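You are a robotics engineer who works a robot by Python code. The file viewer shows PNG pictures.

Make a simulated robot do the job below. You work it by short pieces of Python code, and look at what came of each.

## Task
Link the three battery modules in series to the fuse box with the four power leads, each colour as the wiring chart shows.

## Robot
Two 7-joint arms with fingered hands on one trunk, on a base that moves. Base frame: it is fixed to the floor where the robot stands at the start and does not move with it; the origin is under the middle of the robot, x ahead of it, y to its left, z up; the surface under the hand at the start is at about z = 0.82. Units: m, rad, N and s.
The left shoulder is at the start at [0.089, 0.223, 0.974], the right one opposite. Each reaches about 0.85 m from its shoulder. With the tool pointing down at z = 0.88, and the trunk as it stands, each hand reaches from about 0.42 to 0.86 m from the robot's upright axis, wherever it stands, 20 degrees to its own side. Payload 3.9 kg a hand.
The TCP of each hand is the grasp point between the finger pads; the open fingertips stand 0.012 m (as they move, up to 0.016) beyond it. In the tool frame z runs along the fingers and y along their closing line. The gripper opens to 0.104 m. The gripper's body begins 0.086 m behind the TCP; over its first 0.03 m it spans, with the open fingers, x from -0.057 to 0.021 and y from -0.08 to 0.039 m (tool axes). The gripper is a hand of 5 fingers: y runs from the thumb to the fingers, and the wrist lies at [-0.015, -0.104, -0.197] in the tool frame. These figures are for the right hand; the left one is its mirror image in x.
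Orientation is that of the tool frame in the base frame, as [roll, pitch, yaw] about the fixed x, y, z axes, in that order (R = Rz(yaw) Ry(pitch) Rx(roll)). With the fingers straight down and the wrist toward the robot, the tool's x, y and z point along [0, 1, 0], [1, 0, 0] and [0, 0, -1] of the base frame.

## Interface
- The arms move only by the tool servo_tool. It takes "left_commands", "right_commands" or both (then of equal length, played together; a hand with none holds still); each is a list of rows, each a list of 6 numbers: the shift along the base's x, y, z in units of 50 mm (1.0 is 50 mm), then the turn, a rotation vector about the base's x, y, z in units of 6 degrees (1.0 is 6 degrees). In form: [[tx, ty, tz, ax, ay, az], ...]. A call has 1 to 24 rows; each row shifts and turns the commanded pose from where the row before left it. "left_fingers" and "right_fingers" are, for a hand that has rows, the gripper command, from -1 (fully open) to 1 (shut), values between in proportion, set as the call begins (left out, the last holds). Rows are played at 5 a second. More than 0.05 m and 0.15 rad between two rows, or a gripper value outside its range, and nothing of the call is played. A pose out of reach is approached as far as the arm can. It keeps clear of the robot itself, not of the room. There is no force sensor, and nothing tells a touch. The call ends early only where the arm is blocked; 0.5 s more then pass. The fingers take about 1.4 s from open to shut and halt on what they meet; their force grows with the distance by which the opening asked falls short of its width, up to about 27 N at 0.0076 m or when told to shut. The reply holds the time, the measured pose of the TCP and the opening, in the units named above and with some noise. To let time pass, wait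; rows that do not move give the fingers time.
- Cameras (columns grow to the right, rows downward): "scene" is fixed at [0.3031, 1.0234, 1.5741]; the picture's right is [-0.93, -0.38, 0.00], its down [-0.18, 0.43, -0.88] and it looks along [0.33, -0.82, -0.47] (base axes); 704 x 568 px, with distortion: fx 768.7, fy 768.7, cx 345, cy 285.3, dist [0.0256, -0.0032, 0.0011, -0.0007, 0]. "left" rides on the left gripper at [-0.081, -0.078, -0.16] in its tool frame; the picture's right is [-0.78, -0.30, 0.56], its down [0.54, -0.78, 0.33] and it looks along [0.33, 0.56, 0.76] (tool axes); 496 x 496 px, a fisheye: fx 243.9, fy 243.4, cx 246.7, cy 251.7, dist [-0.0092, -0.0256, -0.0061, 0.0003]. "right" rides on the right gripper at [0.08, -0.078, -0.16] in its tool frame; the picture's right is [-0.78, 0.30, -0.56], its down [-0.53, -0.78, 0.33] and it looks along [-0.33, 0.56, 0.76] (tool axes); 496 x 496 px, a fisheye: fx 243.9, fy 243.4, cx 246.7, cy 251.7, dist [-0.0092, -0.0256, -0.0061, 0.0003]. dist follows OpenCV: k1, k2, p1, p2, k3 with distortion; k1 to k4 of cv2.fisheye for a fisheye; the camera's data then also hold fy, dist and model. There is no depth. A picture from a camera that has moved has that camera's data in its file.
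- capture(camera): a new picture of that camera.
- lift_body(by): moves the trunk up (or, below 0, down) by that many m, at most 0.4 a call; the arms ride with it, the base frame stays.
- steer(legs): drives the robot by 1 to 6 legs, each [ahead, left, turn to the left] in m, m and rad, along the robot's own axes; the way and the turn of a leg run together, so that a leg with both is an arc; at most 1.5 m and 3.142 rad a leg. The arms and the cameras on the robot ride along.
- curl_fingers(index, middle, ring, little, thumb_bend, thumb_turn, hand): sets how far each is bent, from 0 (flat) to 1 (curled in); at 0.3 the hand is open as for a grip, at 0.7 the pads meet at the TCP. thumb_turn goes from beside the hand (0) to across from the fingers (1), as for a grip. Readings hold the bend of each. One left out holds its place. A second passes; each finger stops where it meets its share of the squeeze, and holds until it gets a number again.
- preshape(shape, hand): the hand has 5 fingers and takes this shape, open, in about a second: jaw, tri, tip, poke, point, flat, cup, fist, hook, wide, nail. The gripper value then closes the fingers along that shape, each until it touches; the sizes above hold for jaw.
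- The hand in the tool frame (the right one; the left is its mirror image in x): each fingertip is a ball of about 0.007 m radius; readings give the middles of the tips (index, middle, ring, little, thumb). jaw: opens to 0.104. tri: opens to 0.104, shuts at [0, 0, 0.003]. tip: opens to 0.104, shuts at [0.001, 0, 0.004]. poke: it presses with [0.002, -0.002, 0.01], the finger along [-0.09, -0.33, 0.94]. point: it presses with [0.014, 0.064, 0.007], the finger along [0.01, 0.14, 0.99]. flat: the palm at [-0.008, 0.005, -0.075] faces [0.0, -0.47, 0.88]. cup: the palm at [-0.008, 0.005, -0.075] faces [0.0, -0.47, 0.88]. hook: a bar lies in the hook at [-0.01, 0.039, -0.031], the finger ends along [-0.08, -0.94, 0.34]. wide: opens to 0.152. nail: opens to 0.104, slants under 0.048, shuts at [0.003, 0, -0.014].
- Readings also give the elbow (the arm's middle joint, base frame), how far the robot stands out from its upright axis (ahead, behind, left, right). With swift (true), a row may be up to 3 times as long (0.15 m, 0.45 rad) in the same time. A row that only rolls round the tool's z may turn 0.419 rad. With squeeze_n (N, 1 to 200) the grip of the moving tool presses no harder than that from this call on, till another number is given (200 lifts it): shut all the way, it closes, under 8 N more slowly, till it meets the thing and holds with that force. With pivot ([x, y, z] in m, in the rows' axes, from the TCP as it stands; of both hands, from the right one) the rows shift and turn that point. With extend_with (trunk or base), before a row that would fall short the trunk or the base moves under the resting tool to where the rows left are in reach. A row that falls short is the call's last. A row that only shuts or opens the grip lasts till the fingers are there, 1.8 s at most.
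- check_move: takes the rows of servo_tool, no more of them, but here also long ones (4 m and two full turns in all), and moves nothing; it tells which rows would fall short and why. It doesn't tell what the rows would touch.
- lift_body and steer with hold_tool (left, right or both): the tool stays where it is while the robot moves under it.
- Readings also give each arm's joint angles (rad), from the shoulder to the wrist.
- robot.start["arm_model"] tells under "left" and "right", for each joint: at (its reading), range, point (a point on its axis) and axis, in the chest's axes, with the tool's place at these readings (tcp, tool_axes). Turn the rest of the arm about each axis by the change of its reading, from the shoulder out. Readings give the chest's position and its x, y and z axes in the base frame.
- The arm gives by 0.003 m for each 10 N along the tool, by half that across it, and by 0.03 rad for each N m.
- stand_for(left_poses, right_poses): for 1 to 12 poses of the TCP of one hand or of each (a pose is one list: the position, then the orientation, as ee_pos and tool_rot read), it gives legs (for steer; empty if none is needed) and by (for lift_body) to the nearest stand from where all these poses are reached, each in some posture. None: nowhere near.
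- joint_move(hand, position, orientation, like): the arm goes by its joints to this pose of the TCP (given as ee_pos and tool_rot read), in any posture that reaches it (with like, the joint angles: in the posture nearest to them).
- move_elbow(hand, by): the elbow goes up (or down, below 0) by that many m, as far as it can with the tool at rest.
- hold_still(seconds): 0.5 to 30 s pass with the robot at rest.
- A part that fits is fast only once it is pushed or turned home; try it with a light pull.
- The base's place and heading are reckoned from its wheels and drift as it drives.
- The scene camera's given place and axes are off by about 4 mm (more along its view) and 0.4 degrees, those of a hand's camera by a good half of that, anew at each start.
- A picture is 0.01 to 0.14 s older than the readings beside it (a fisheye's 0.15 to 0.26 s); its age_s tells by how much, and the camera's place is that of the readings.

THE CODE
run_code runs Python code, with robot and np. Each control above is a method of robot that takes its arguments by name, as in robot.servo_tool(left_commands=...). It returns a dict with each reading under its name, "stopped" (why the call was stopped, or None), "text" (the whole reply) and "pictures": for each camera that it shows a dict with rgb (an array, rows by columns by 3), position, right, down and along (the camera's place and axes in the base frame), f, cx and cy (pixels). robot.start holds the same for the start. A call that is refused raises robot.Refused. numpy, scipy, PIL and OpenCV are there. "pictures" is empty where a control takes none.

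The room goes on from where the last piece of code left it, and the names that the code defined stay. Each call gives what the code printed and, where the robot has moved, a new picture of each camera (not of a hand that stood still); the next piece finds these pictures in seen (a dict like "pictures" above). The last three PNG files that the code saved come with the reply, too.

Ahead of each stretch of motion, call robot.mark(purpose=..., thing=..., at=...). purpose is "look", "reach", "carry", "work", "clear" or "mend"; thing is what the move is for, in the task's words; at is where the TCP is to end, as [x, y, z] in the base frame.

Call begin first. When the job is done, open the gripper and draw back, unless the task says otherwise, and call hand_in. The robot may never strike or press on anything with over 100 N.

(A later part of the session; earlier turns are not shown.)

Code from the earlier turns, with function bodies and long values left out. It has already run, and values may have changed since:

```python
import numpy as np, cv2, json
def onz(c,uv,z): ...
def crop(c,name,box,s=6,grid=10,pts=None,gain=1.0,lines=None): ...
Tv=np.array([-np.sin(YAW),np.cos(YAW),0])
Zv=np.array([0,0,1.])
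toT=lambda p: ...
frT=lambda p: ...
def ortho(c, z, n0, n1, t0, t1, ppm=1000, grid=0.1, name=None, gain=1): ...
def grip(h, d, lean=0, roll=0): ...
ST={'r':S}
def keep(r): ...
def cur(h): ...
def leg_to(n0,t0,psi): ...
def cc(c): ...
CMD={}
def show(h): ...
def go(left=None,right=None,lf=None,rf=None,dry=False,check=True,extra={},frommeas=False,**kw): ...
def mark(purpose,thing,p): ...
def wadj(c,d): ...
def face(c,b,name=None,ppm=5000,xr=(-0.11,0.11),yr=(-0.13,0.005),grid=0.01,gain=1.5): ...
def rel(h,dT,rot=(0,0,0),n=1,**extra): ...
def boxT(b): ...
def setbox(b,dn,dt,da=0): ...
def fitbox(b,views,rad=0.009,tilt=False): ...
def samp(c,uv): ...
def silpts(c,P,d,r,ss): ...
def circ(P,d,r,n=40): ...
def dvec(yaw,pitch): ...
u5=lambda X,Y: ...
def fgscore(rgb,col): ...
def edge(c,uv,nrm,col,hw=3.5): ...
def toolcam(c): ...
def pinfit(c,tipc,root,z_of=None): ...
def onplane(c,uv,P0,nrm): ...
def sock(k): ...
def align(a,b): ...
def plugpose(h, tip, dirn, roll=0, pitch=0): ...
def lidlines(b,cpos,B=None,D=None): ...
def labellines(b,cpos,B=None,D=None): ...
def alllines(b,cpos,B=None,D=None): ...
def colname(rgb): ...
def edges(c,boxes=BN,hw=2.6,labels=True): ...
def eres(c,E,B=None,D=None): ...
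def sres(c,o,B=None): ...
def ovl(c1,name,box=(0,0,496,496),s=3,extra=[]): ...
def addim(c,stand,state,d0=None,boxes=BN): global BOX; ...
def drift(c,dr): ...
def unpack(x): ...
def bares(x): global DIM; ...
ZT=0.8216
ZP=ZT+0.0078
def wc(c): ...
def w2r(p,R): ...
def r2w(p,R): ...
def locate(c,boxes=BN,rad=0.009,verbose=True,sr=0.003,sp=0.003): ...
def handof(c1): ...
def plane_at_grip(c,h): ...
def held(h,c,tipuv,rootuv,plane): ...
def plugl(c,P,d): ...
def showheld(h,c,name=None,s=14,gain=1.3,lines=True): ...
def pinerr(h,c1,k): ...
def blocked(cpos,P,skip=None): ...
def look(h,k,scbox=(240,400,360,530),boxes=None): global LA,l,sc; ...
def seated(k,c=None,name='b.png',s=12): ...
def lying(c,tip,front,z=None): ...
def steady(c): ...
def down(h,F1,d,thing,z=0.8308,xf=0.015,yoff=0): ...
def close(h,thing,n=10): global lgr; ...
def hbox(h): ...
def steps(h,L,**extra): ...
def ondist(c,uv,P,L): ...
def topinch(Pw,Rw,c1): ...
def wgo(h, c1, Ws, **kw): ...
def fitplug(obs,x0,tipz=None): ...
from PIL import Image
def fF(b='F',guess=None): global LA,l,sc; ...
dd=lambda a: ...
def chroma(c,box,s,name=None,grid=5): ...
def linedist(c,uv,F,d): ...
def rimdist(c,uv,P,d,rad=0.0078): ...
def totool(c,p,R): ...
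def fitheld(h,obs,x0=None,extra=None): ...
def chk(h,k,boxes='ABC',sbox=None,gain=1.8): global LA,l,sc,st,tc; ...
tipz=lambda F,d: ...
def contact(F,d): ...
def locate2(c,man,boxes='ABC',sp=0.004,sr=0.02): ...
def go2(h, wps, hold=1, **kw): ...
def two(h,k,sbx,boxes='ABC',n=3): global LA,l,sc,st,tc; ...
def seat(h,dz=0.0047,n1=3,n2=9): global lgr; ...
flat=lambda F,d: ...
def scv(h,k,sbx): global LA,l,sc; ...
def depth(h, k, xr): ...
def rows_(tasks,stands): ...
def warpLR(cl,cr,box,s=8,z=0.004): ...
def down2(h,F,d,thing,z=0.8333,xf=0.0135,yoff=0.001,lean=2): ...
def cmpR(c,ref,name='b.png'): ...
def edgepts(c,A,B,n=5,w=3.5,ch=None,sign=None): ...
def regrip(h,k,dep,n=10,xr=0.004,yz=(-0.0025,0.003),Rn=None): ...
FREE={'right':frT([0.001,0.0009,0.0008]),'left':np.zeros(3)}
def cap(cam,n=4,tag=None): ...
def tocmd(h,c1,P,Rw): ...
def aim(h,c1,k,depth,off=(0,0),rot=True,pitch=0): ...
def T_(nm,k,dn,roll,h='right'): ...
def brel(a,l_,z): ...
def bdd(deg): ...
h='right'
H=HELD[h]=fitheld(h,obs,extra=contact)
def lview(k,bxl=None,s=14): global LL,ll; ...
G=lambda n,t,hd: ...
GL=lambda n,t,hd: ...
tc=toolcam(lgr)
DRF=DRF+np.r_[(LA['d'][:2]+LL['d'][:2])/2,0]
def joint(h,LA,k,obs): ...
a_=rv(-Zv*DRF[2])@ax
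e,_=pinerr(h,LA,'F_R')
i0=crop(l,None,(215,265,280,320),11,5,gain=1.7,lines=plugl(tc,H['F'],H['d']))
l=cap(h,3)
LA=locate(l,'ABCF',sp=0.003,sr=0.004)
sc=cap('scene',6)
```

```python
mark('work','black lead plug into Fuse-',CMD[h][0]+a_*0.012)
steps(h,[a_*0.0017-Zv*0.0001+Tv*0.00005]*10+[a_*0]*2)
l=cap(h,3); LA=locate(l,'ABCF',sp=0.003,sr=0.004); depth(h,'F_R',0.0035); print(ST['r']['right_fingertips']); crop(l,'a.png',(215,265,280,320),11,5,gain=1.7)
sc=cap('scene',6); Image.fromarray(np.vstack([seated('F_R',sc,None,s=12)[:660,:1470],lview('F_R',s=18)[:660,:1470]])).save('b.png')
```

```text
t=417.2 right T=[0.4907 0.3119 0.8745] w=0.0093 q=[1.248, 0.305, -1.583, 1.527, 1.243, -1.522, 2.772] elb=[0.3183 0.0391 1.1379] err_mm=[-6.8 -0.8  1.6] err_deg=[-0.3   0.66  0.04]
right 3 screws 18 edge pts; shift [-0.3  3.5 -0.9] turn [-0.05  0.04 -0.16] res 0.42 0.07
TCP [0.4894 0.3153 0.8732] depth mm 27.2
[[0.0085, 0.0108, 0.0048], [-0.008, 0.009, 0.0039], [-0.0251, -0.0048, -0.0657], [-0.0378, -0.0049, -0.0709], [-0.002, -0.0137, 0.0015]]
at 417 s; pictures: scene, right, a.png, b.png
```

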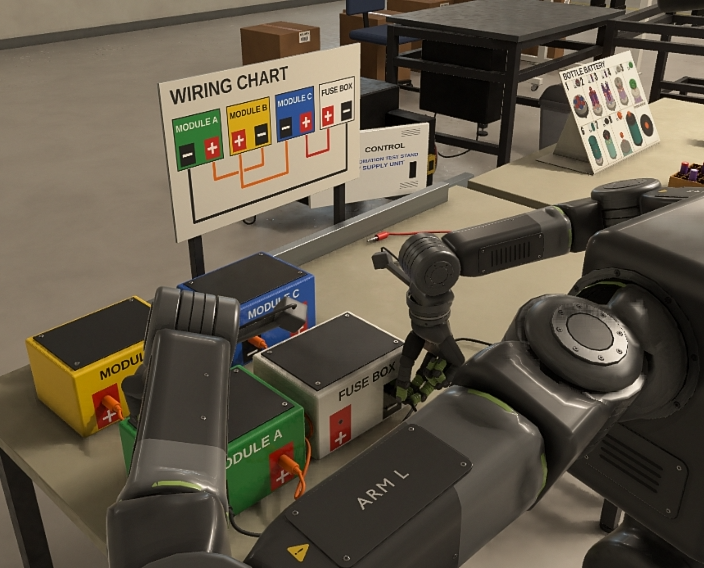

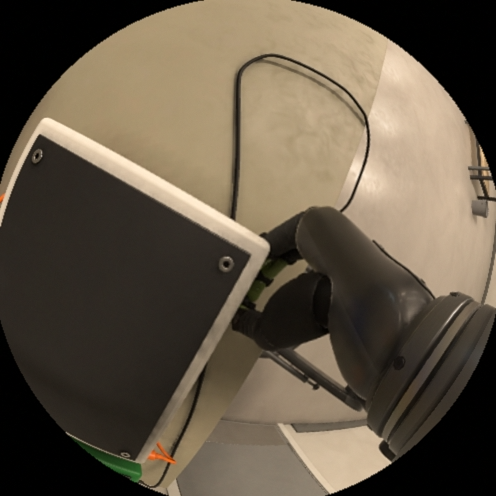

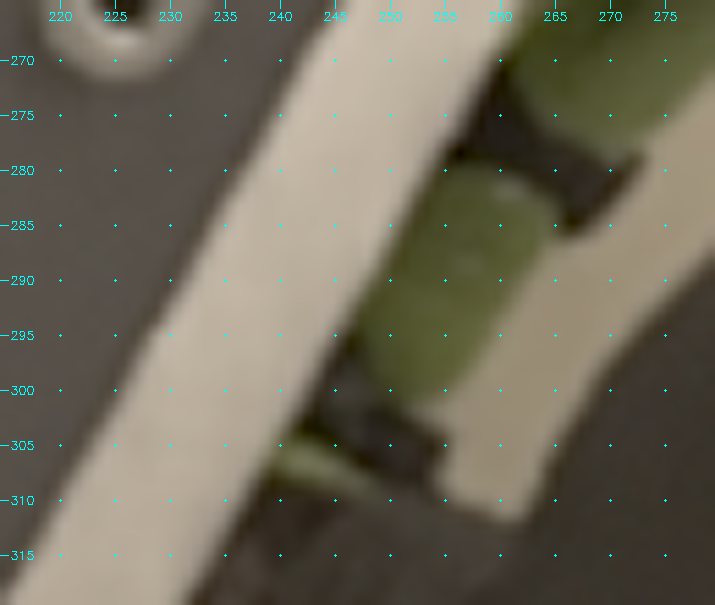

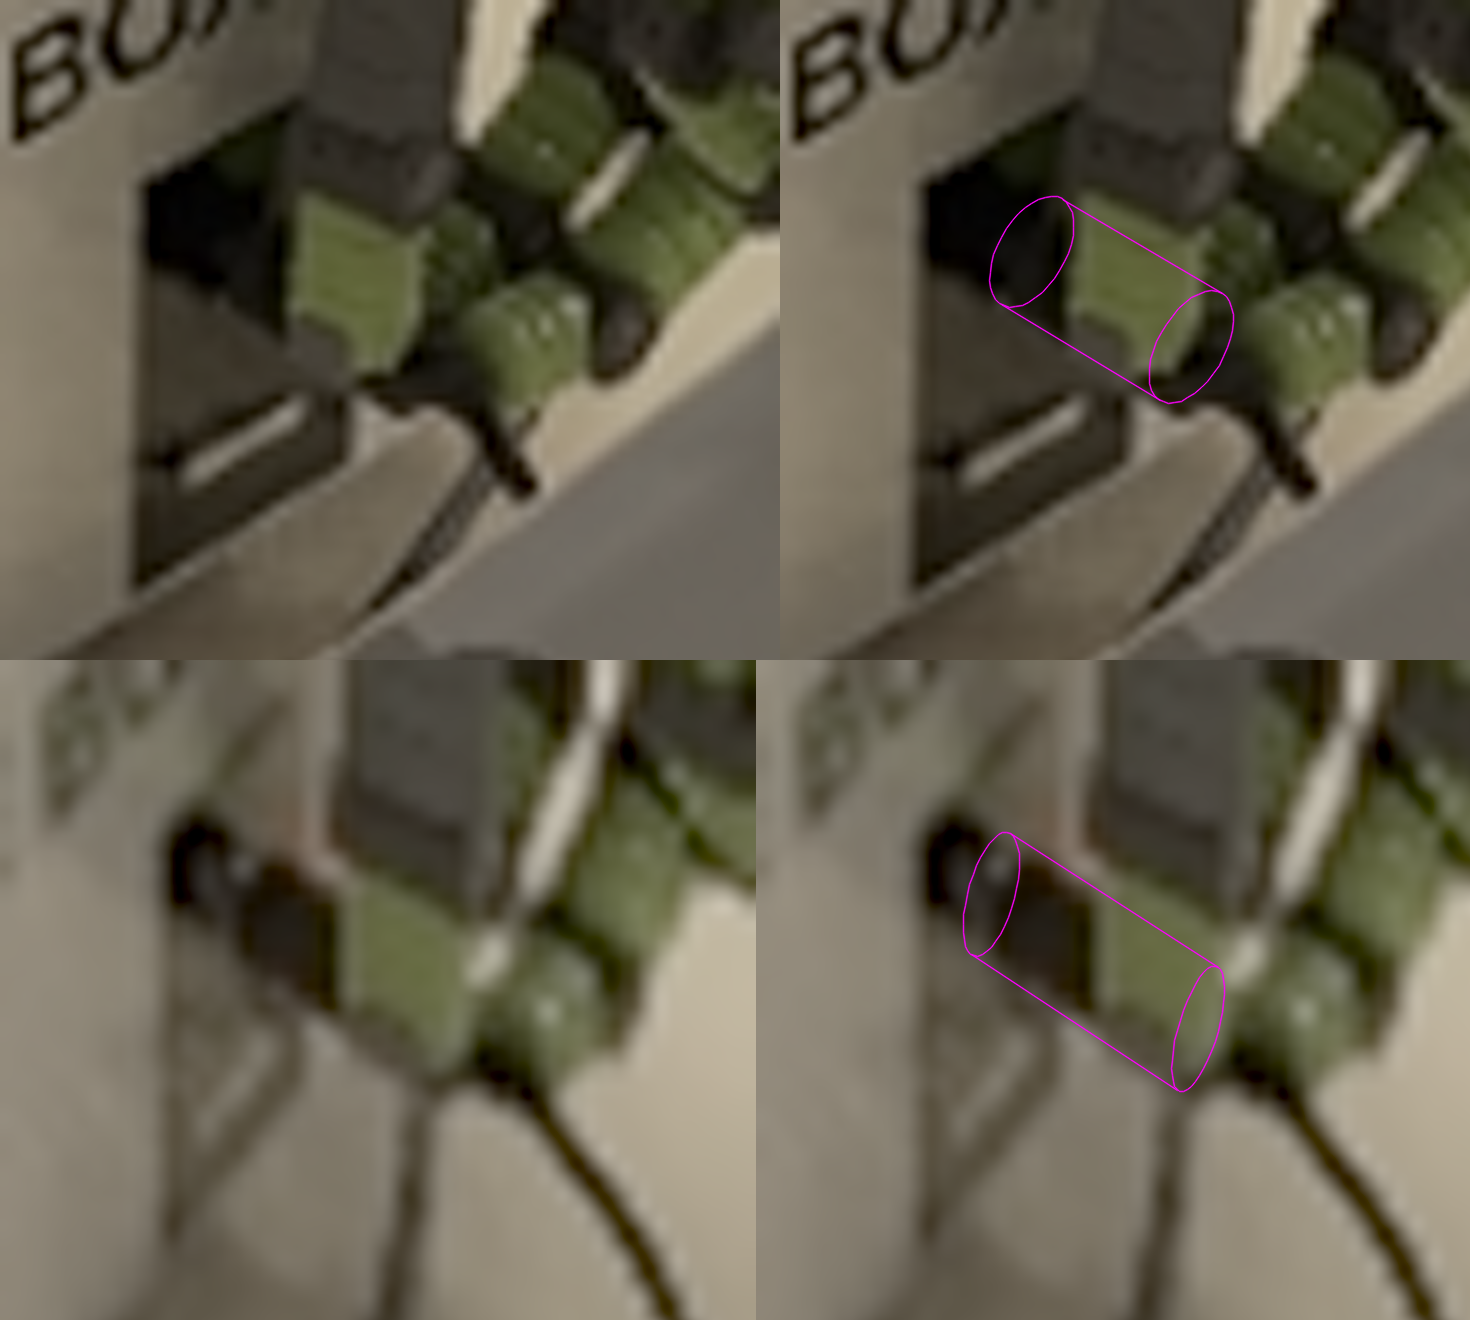

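```python
steps(h,[a_*0.00125+Tv*0.0001]*4+[a_*0]*2)
l=cap(h,3); LA=locate(l,'ABCF',sp=0.003,sr=0.004); depth(h,'F_R',0.0035); print(ST['r']['right_fingertips']); crop(l,'a.png',(215,265,280,320),11,5,gain=1.7)
sc=cap('scene',6); Image.fromarray(np.vstack([seated('F_R',sc,None,s=12)[:660,:1470],lview('F_R',s=18)[:660,:1470]])).save('b.png')
```

```text
t=418.5 right T=[0.4933 0.3116 0.8742] w=0.0094 q=[1.248, 0.297, -1.581, 1.504, 1.246, -1.522, 2.756] elb=[0.3198 0.0397 1.1397] err_mm=[-9.2 -1.3  1.3] err_deg=[-0.15  0.87  0.21]
right 3 screws 15 edge pts; shift [-0.7  3.  -1.3] turn [-0.04  0.02 -0.19] res 0.53 0.08
TCP [0.4929 0.3153 0.873 ] depth mm 30.6
[[0.0085, 0.0108, 0.0048], [-0.0089, 0.0094, 0.0037], [-0.0251, -0.0048, -0.0657], [-0.0378, -0.0049, -0.0709], [-0.002, -0.0137, 0.0015]]
at 419 s; pictures: scene, a.png, b.png
```

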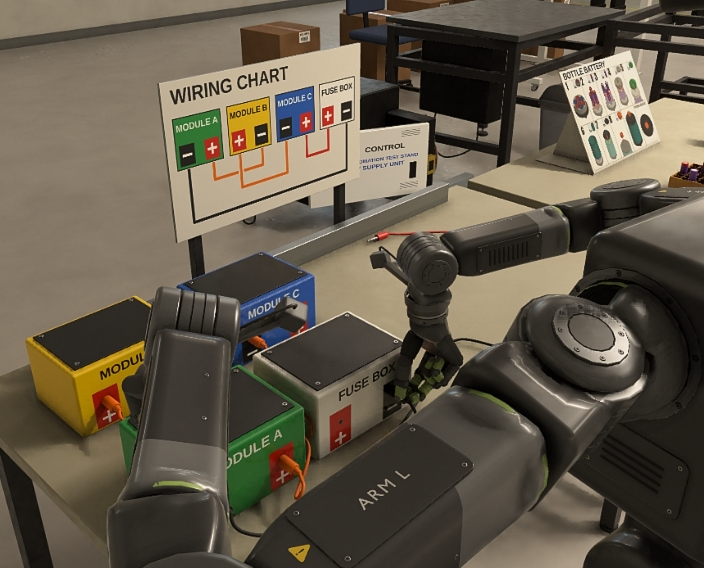

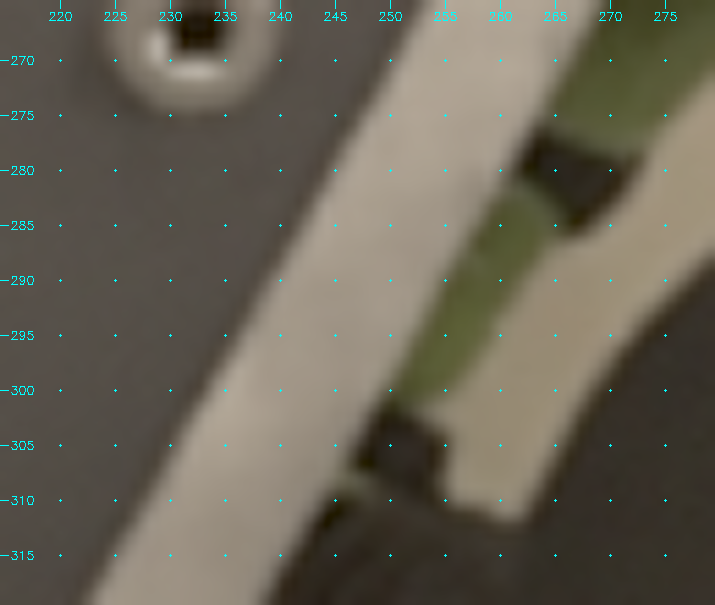

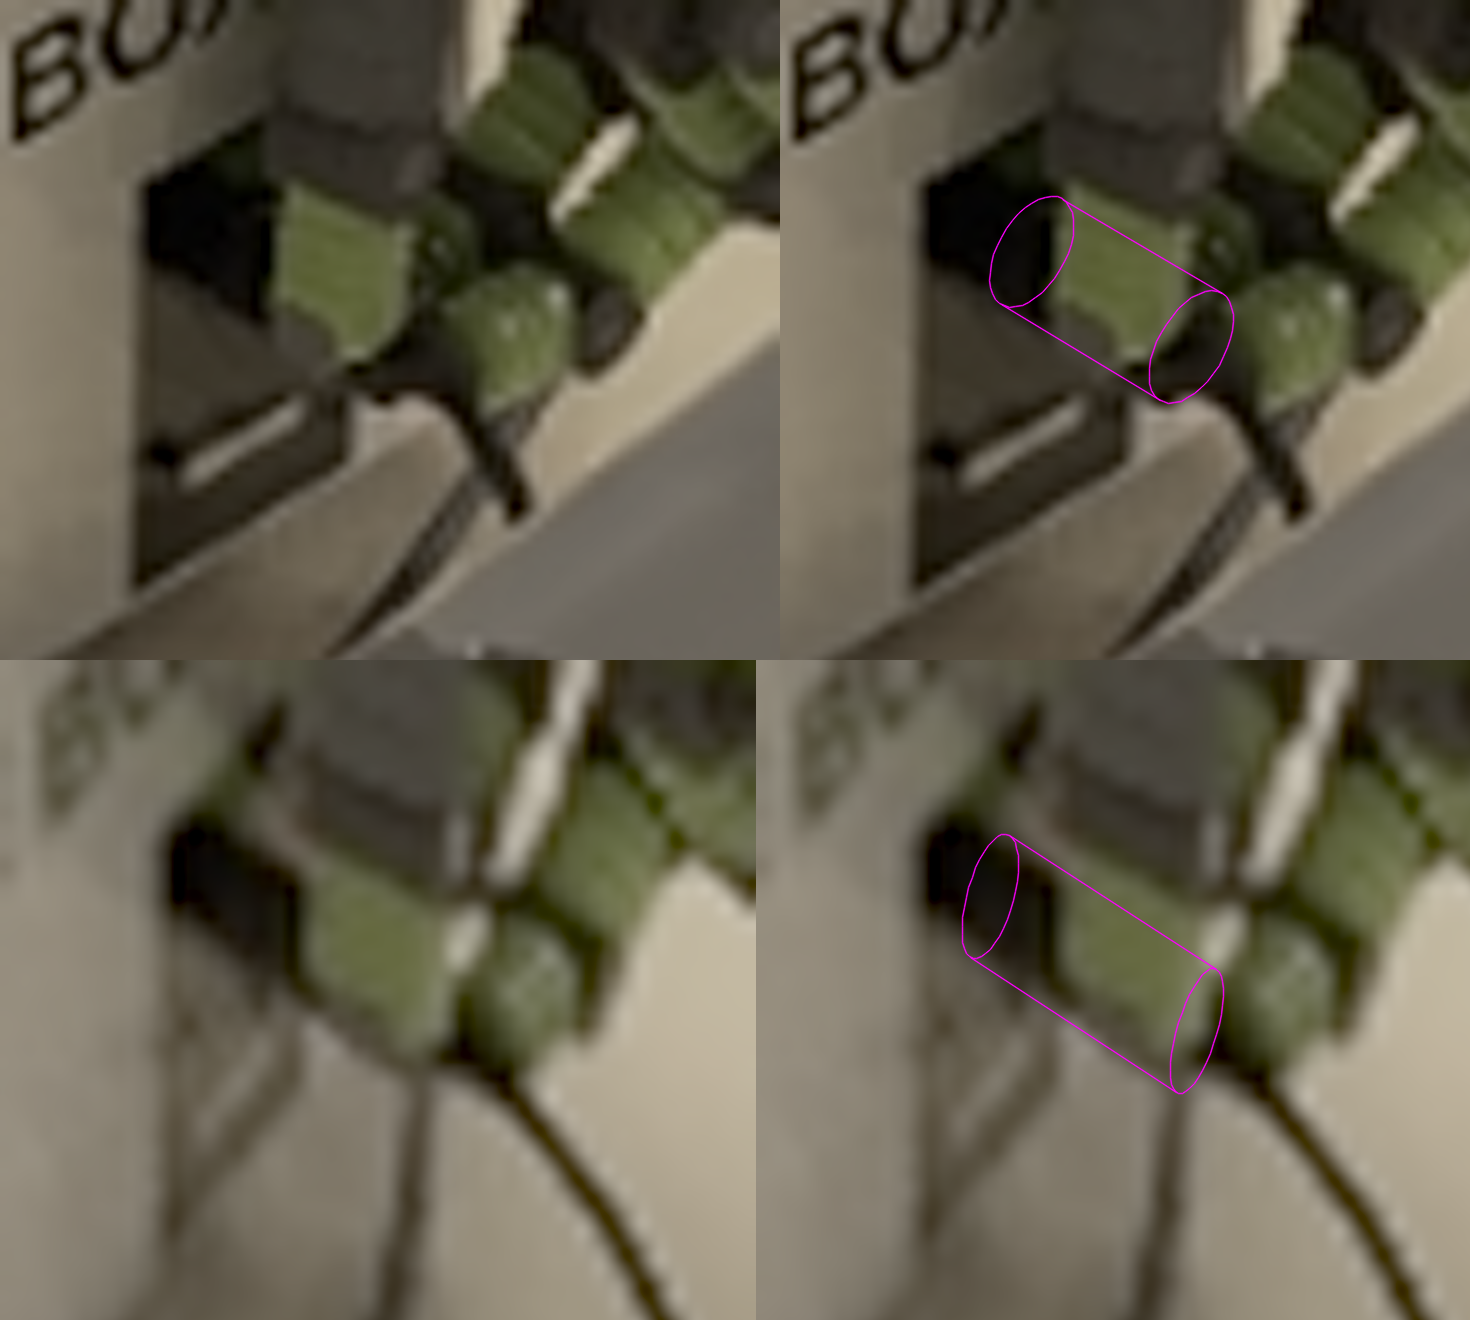

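```python
steps(h,[a_*0.0015]+[a_*0]*2)
l=cap(h,3); LA=locate(l,'ABCF',sp=0.003,sr=0.004); depth(h,'F_R',0.0035); s1=cap('scene',6)
lag=(CMD[h][0]-FREE[h]-cur(h)[0])@a_; print(lag)
steps(h,[-a_*(lag+0.004)/3]*3+[a_*0]*2)
l=cap(h,3); LA=locate(l,'ABCF',sp=0.003,sr=0.004); depth(h,'F_R',0.0035); s2=cap('scene',6)
Image.fromarray(np.vstack([seated('F_R',s1,None,s=12),seated('F_R',s2,None,s=12)])).save('b.png')
```

```text
t=419.2 right T=[0.4937 0.3115 0.8741] w=0.0099 q=[1.258, 0.295, -1.597, 1.499, 1.258, -1.51, 2.754] elb=[0.3196 0.04   1.1425] err_mm=[-10.3  -1.4   1.2] err_deg=[-0.28  0.83  0.27]
right 3 screws 16 edge pts; shift [-1.5  1.6 -1. ] turn [-0.03  0.02 -0.22] res 0.41 0.13
TCP [0.4932 0.3151 0.8729] depth mm 30.9
0.011008510199722656
t=420.3 right T=[0.4911 0.3112 0.8745] w=0.0092 q=[1.255, 0.314, -1.595, 1.553, 1.234, -1.51, 2.8] elb=[0.3179 0.0377 1.1416] err_mm=[ 2.1 -2.2  1.6] err_deg=[-0.33 -0.09 -0.31]
right 3 screws 20 edge pts; shift [-0.5  2.3 -0.9] turn [-0.11  0.03 -0.15] res 0.83 0.1
TCP [0.4909 0.3154 0.8736] depth mm 28.6
at 420 s; pictures: scene, b.png
```

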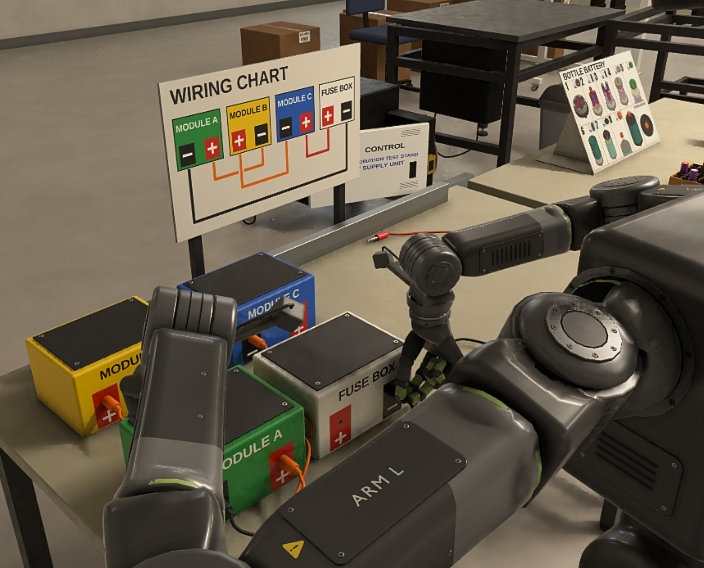

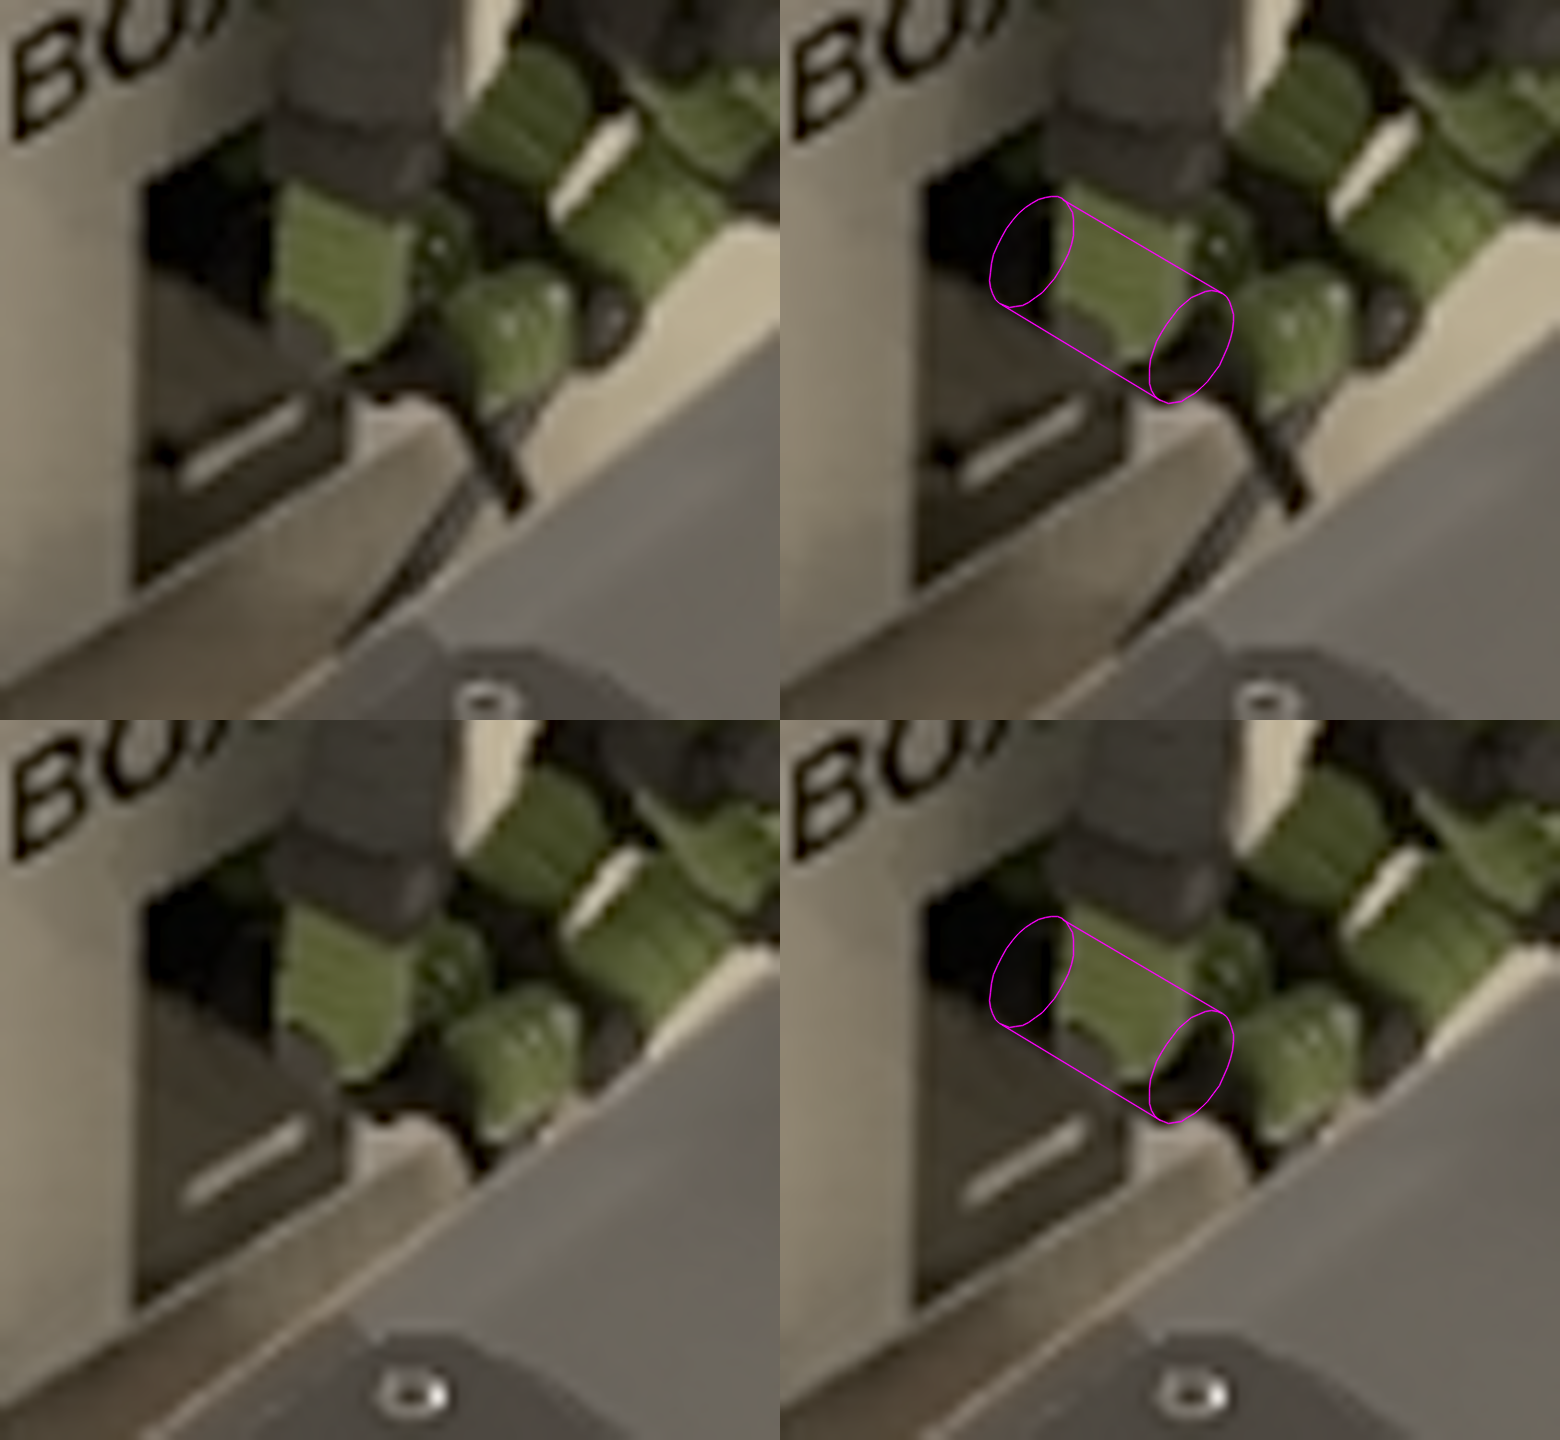

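```python
e=(brel(0.47,-0.38,0.98),grip(h,bdd(45),2,0)); mark('clear','black lead plug in Fuse-',e[0])
keep(robot.servo_tool(right_commands=[[0]*6]*2,right_fingers=0.38))
p0,R0=CMD[h]
wp=[(p0-a_*0.006+Zv*0.025,R0),(p0-a_*0.02+Zv*0.08-Tv*0.03,R0),(brel(0.45,-0.2,0.98),grip(h,bdd(25),2,12)),e]
go(right=wp); steps(h,[Zv*0]*2)
sc=cap('scene',5); seated('F_R',sc,s=14); rr=cap(h,3); LA=locate(rr,'ABCF',rad=0.012,sp=0.005,sr=0.005); ortho(LA,0.824,0.33,0.62,-0.12,0.42,ppm=2500,grid=0.05,gain=1.3,name='a.png');
```

```text
t=426.4 right T=[ 0.4658 -0.0648  0.9793] w=0.033 q=[1.538, 1.161, -1.751, 1.929, 0.822, -1.386, 1.707] elb=[ 0.1337 -0.1454  1.2344] err_mm=[ 1.5  0.1 -0.7] err_deg=[-0.    0.06 -0.25]
t=426.9 right T=[ 0.4656 -0.0645  0.9798] w=0.033 q=[1.539, 1.161, -1.751, 1.929, 0.822, -1.388, 1.707] elb=[ 0.1339 -0.1456  1.2367] err_mm=[ 1.3  0.3 -0.2] err_deg=[-0.    0.06 -0.25]
right 0 screws 0 edge pts; shift [0. 0. 0.] turn [0. 0. 0.] res 0 0
at 427 s; pictures: scene, right, b.png, a.png
```

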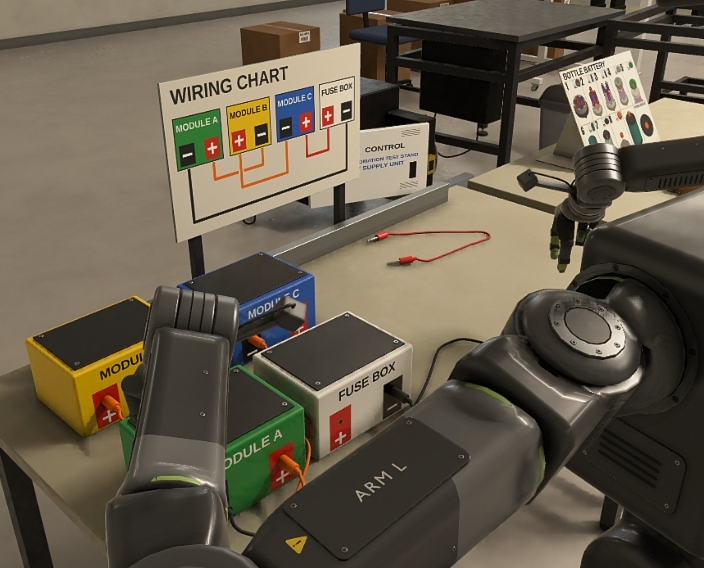

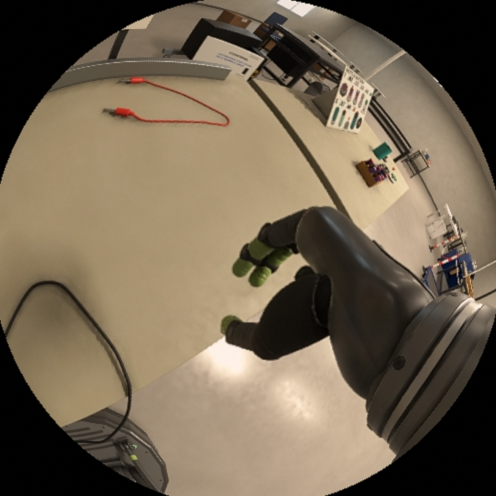

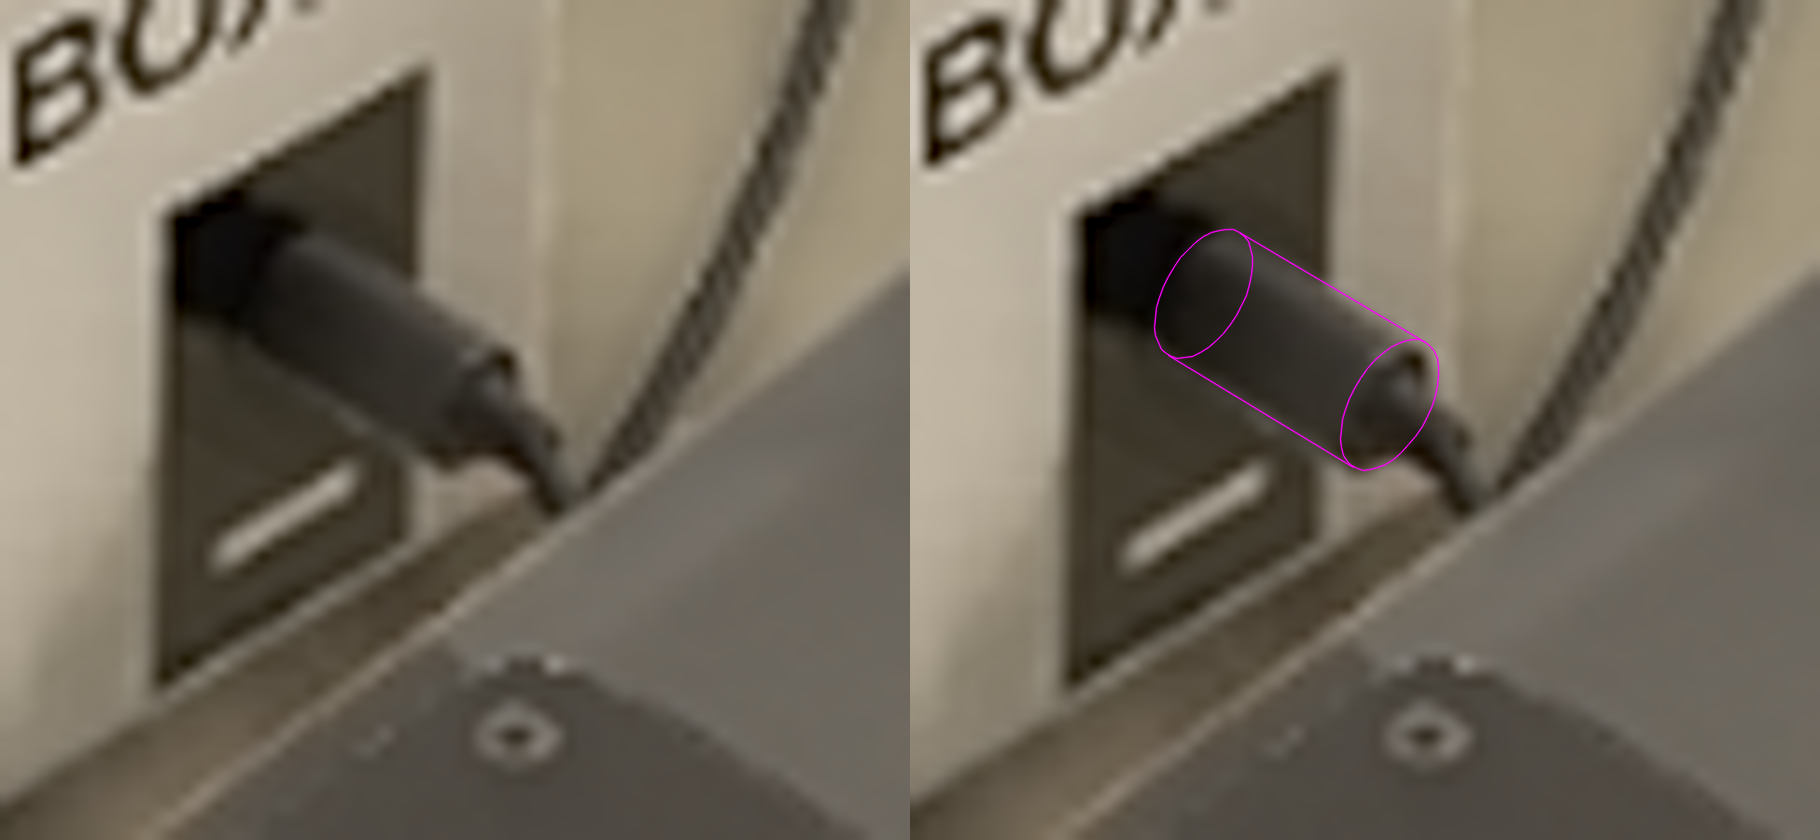

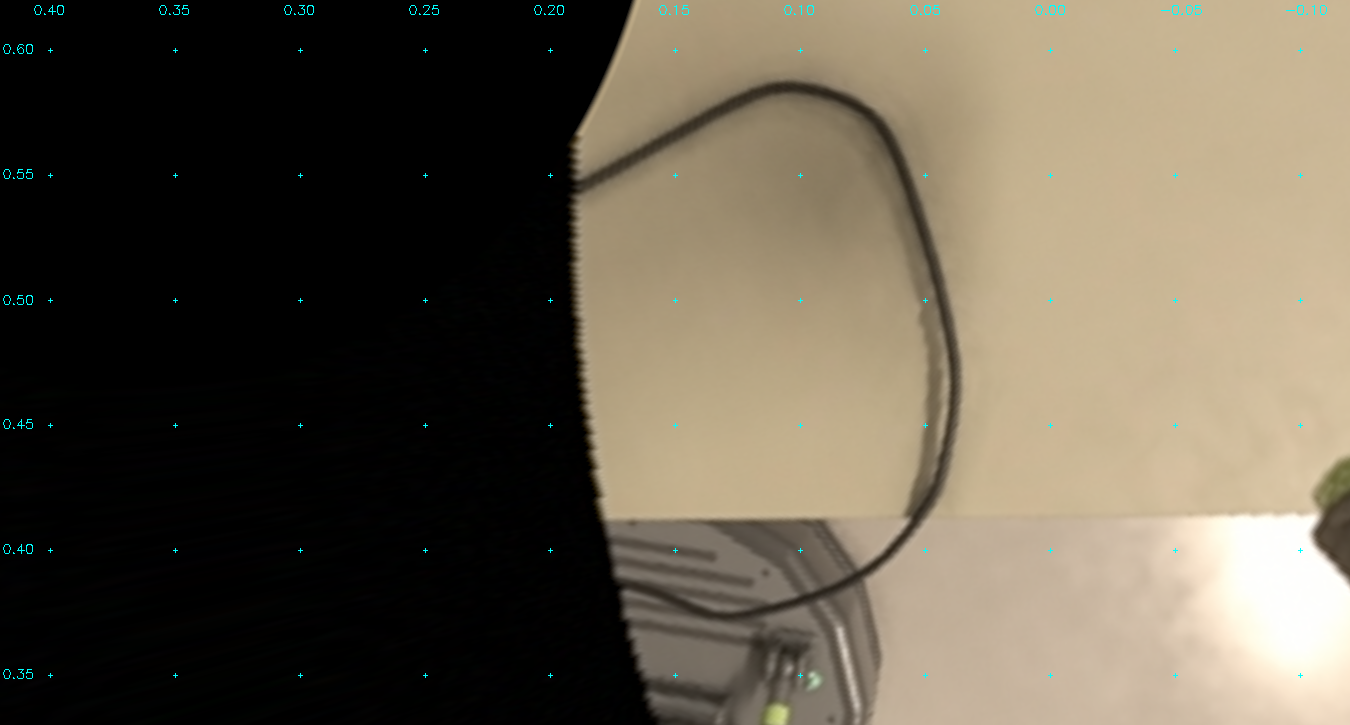

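```python
mark('reach','red lead plug',frT([0.845,-0.105,0.875]))
r=keep(robot.steer(legs=[leg_to(0.285,0.16,15)])); CMD.clear(); print(r['robot x, y, heading'],r['stands out'])
CMD['left']=cur('left'); CMD['right']=cur('right')
l=cap('left',3); rr=cap('right',4); LL=locate(l,'ABCF',rad=0.016,sp=0.01,sr=0.012); DRF=DRF+np.r_[LL['d'][:2],0]; show('left'); show('right')
crop(rr,'a.png',(170,250,270,350),11,5,gain=1.4);
```

```text
[0.3179, 0.0445, -0.135] [0.522, 0.327, 0.615, 0.586]
left 14 screws 181 edge pts; shift [-0.3 -0.3 -0.3] turn [-0.07  0.01  0.46] res 0.61 0.09
t=429.6 left T=[0.5046 0.6228 1.0418] w=0.0333 q=[1.939, 1.789, -1.911, 2.299, 1.253, -1.044, 0.517] elb=[0.1028 0.6813 1.2201] err_mm=[0. 0. 0.] err_deg=[0. 0. 0.]
t=429.6 right T=[ 0.8315 -0.0824  0.9795] w=0.033 q=[1.539, 1.161, -1.751, 1.929, 0.822, -1.388, 1.707] elb=[ 0.5607 -0.2918  1.2402] err_mm=[0. 0. 0.] err_deg=[0. 0. 0.]
at 430 s; pictures: scene, right, left, a.png
```

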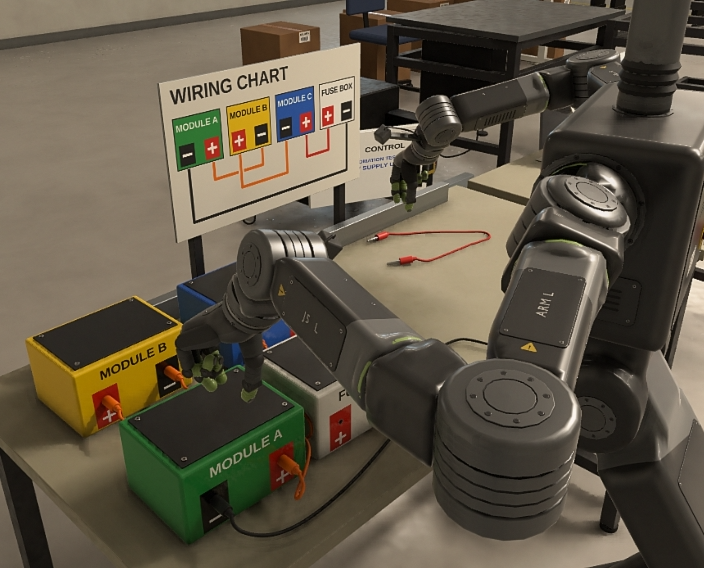

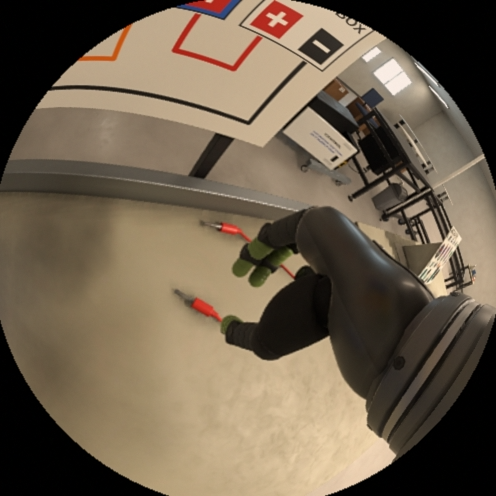

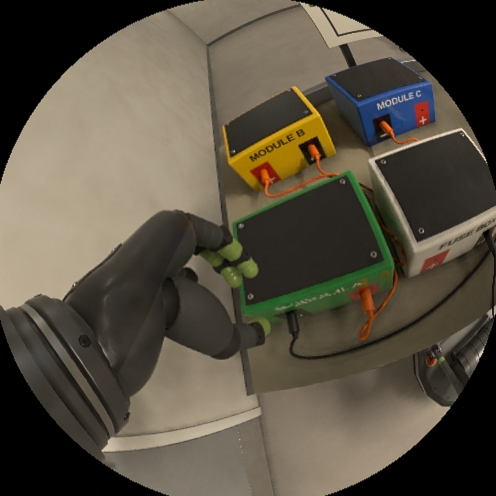

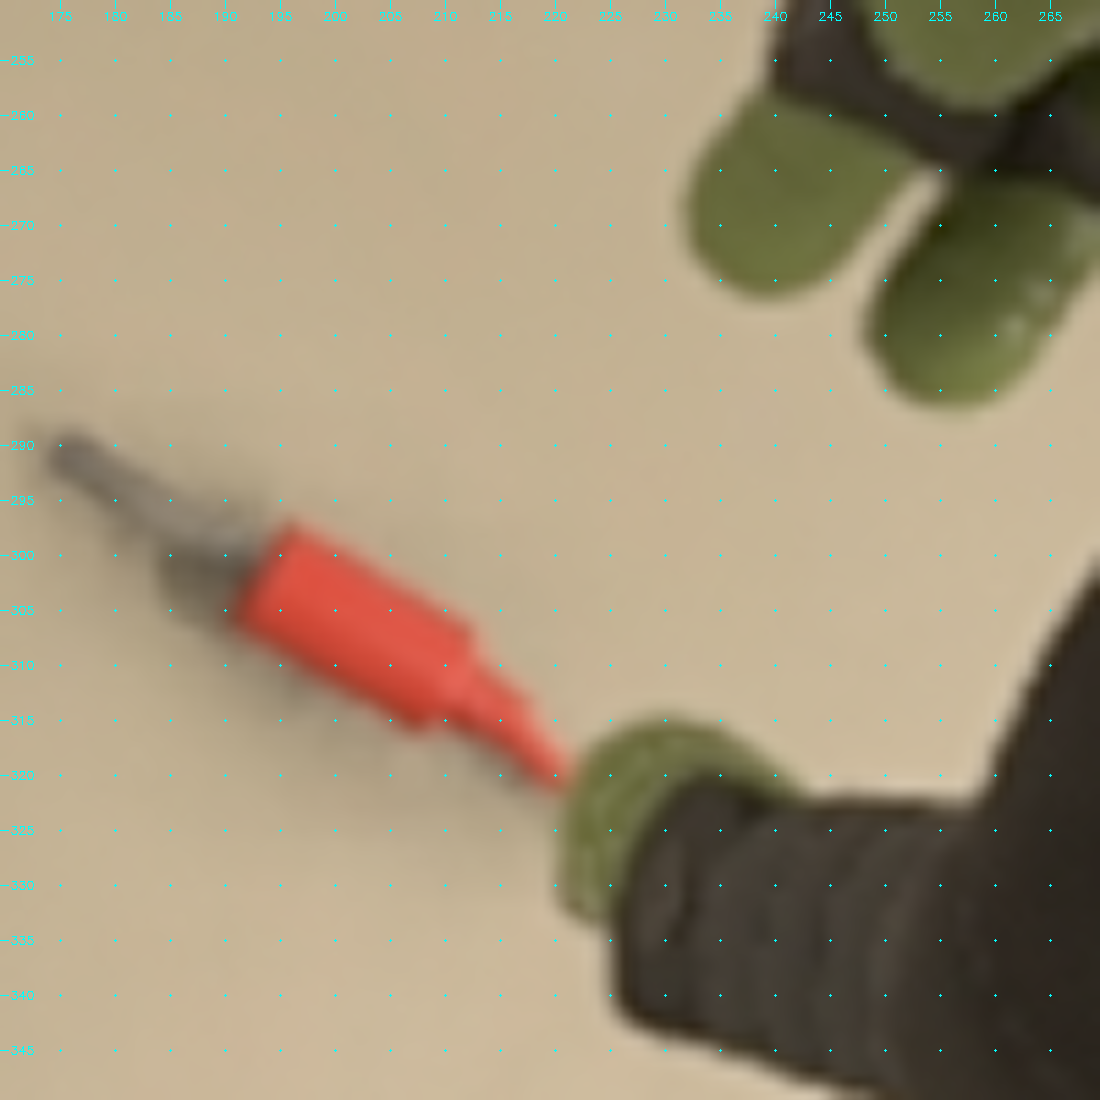

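```python
DRF[2]+=np.radians(0.35); LL=locate(l,'ABCF',rad=0.016,sp=0.01,sr=0.012); DRF=DRF+np.r_[LL['d'][:2],0]; print(DRF)
s8=cap('scene',12); c8=cc(s8); cs=steady(rr); cw=drift(cs,DRF)
Fw,dw=lying(cw,(174.7,289.8),(193,301.3),z=ZP+0.0012)
ims=[]
for pit in (0,9):
    if pit==0: F1,d1=lying(c8,(386.5,263.3),(400,260.8))
    else:
        T1=onz(c8,(386.5,263.3),ZT+0.003); F1=onz(c8,(400,260.8),ZP); d1=(T1-F1)/np.linalg.norm(T1-F1); print(toT(F1),toT(d1),np.linalg.norm(T1-F1))
    ims.append(crop(s8,None,(380,250,425,272),34,5,gain=1.3,lines=plugl(c8,F1,d1)))
Image.fromarray(np.vstack([crop(s8,None,(380,250,425,272),34,5,gain=1.3)]+ims)).save('b.png')
```

```text
left 14 screws 181 edge pts; shift [ 2.6 -1.7 -0.3] turn [-0.07  0.01  0.12] res 0.6 0.09
[ 0.0025 -0.0003  0.004 ]
lying: front [ 0.8579 -0.095   0.8306] dir [0.5455 0.8381 0.    ] len 0.0296
lying: front [ 0.8591 -0.1001  0.8294] dir [0.4025 0.9154 0.    ] len 0.0325
[ 0.8591 -0.1001  0.8294] [ 0.6461  0.7463 -0.1597] 0.030057865813923532
at 430 s; pictures: none, as the robot has not moved
```

```python
Image.fromarray(np.vstack([crop(s8,None,(380,252,425,269),34,5,gain=1.3)]+[crop(s8,None,(380,252,425,269),34,5,gain=1.3,lines=plugl(c8,*x)) for x in [(lying(c8,(386.5,263.3),(400,260.8))),(F1,d1)]])).save('b.png')
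```

```text
lying: front [ 0.8591 -0.1001  0.8294] dir [0.4025 0.9154 0.    ] len 0.0325
at 430 s; pictures: b.png
```

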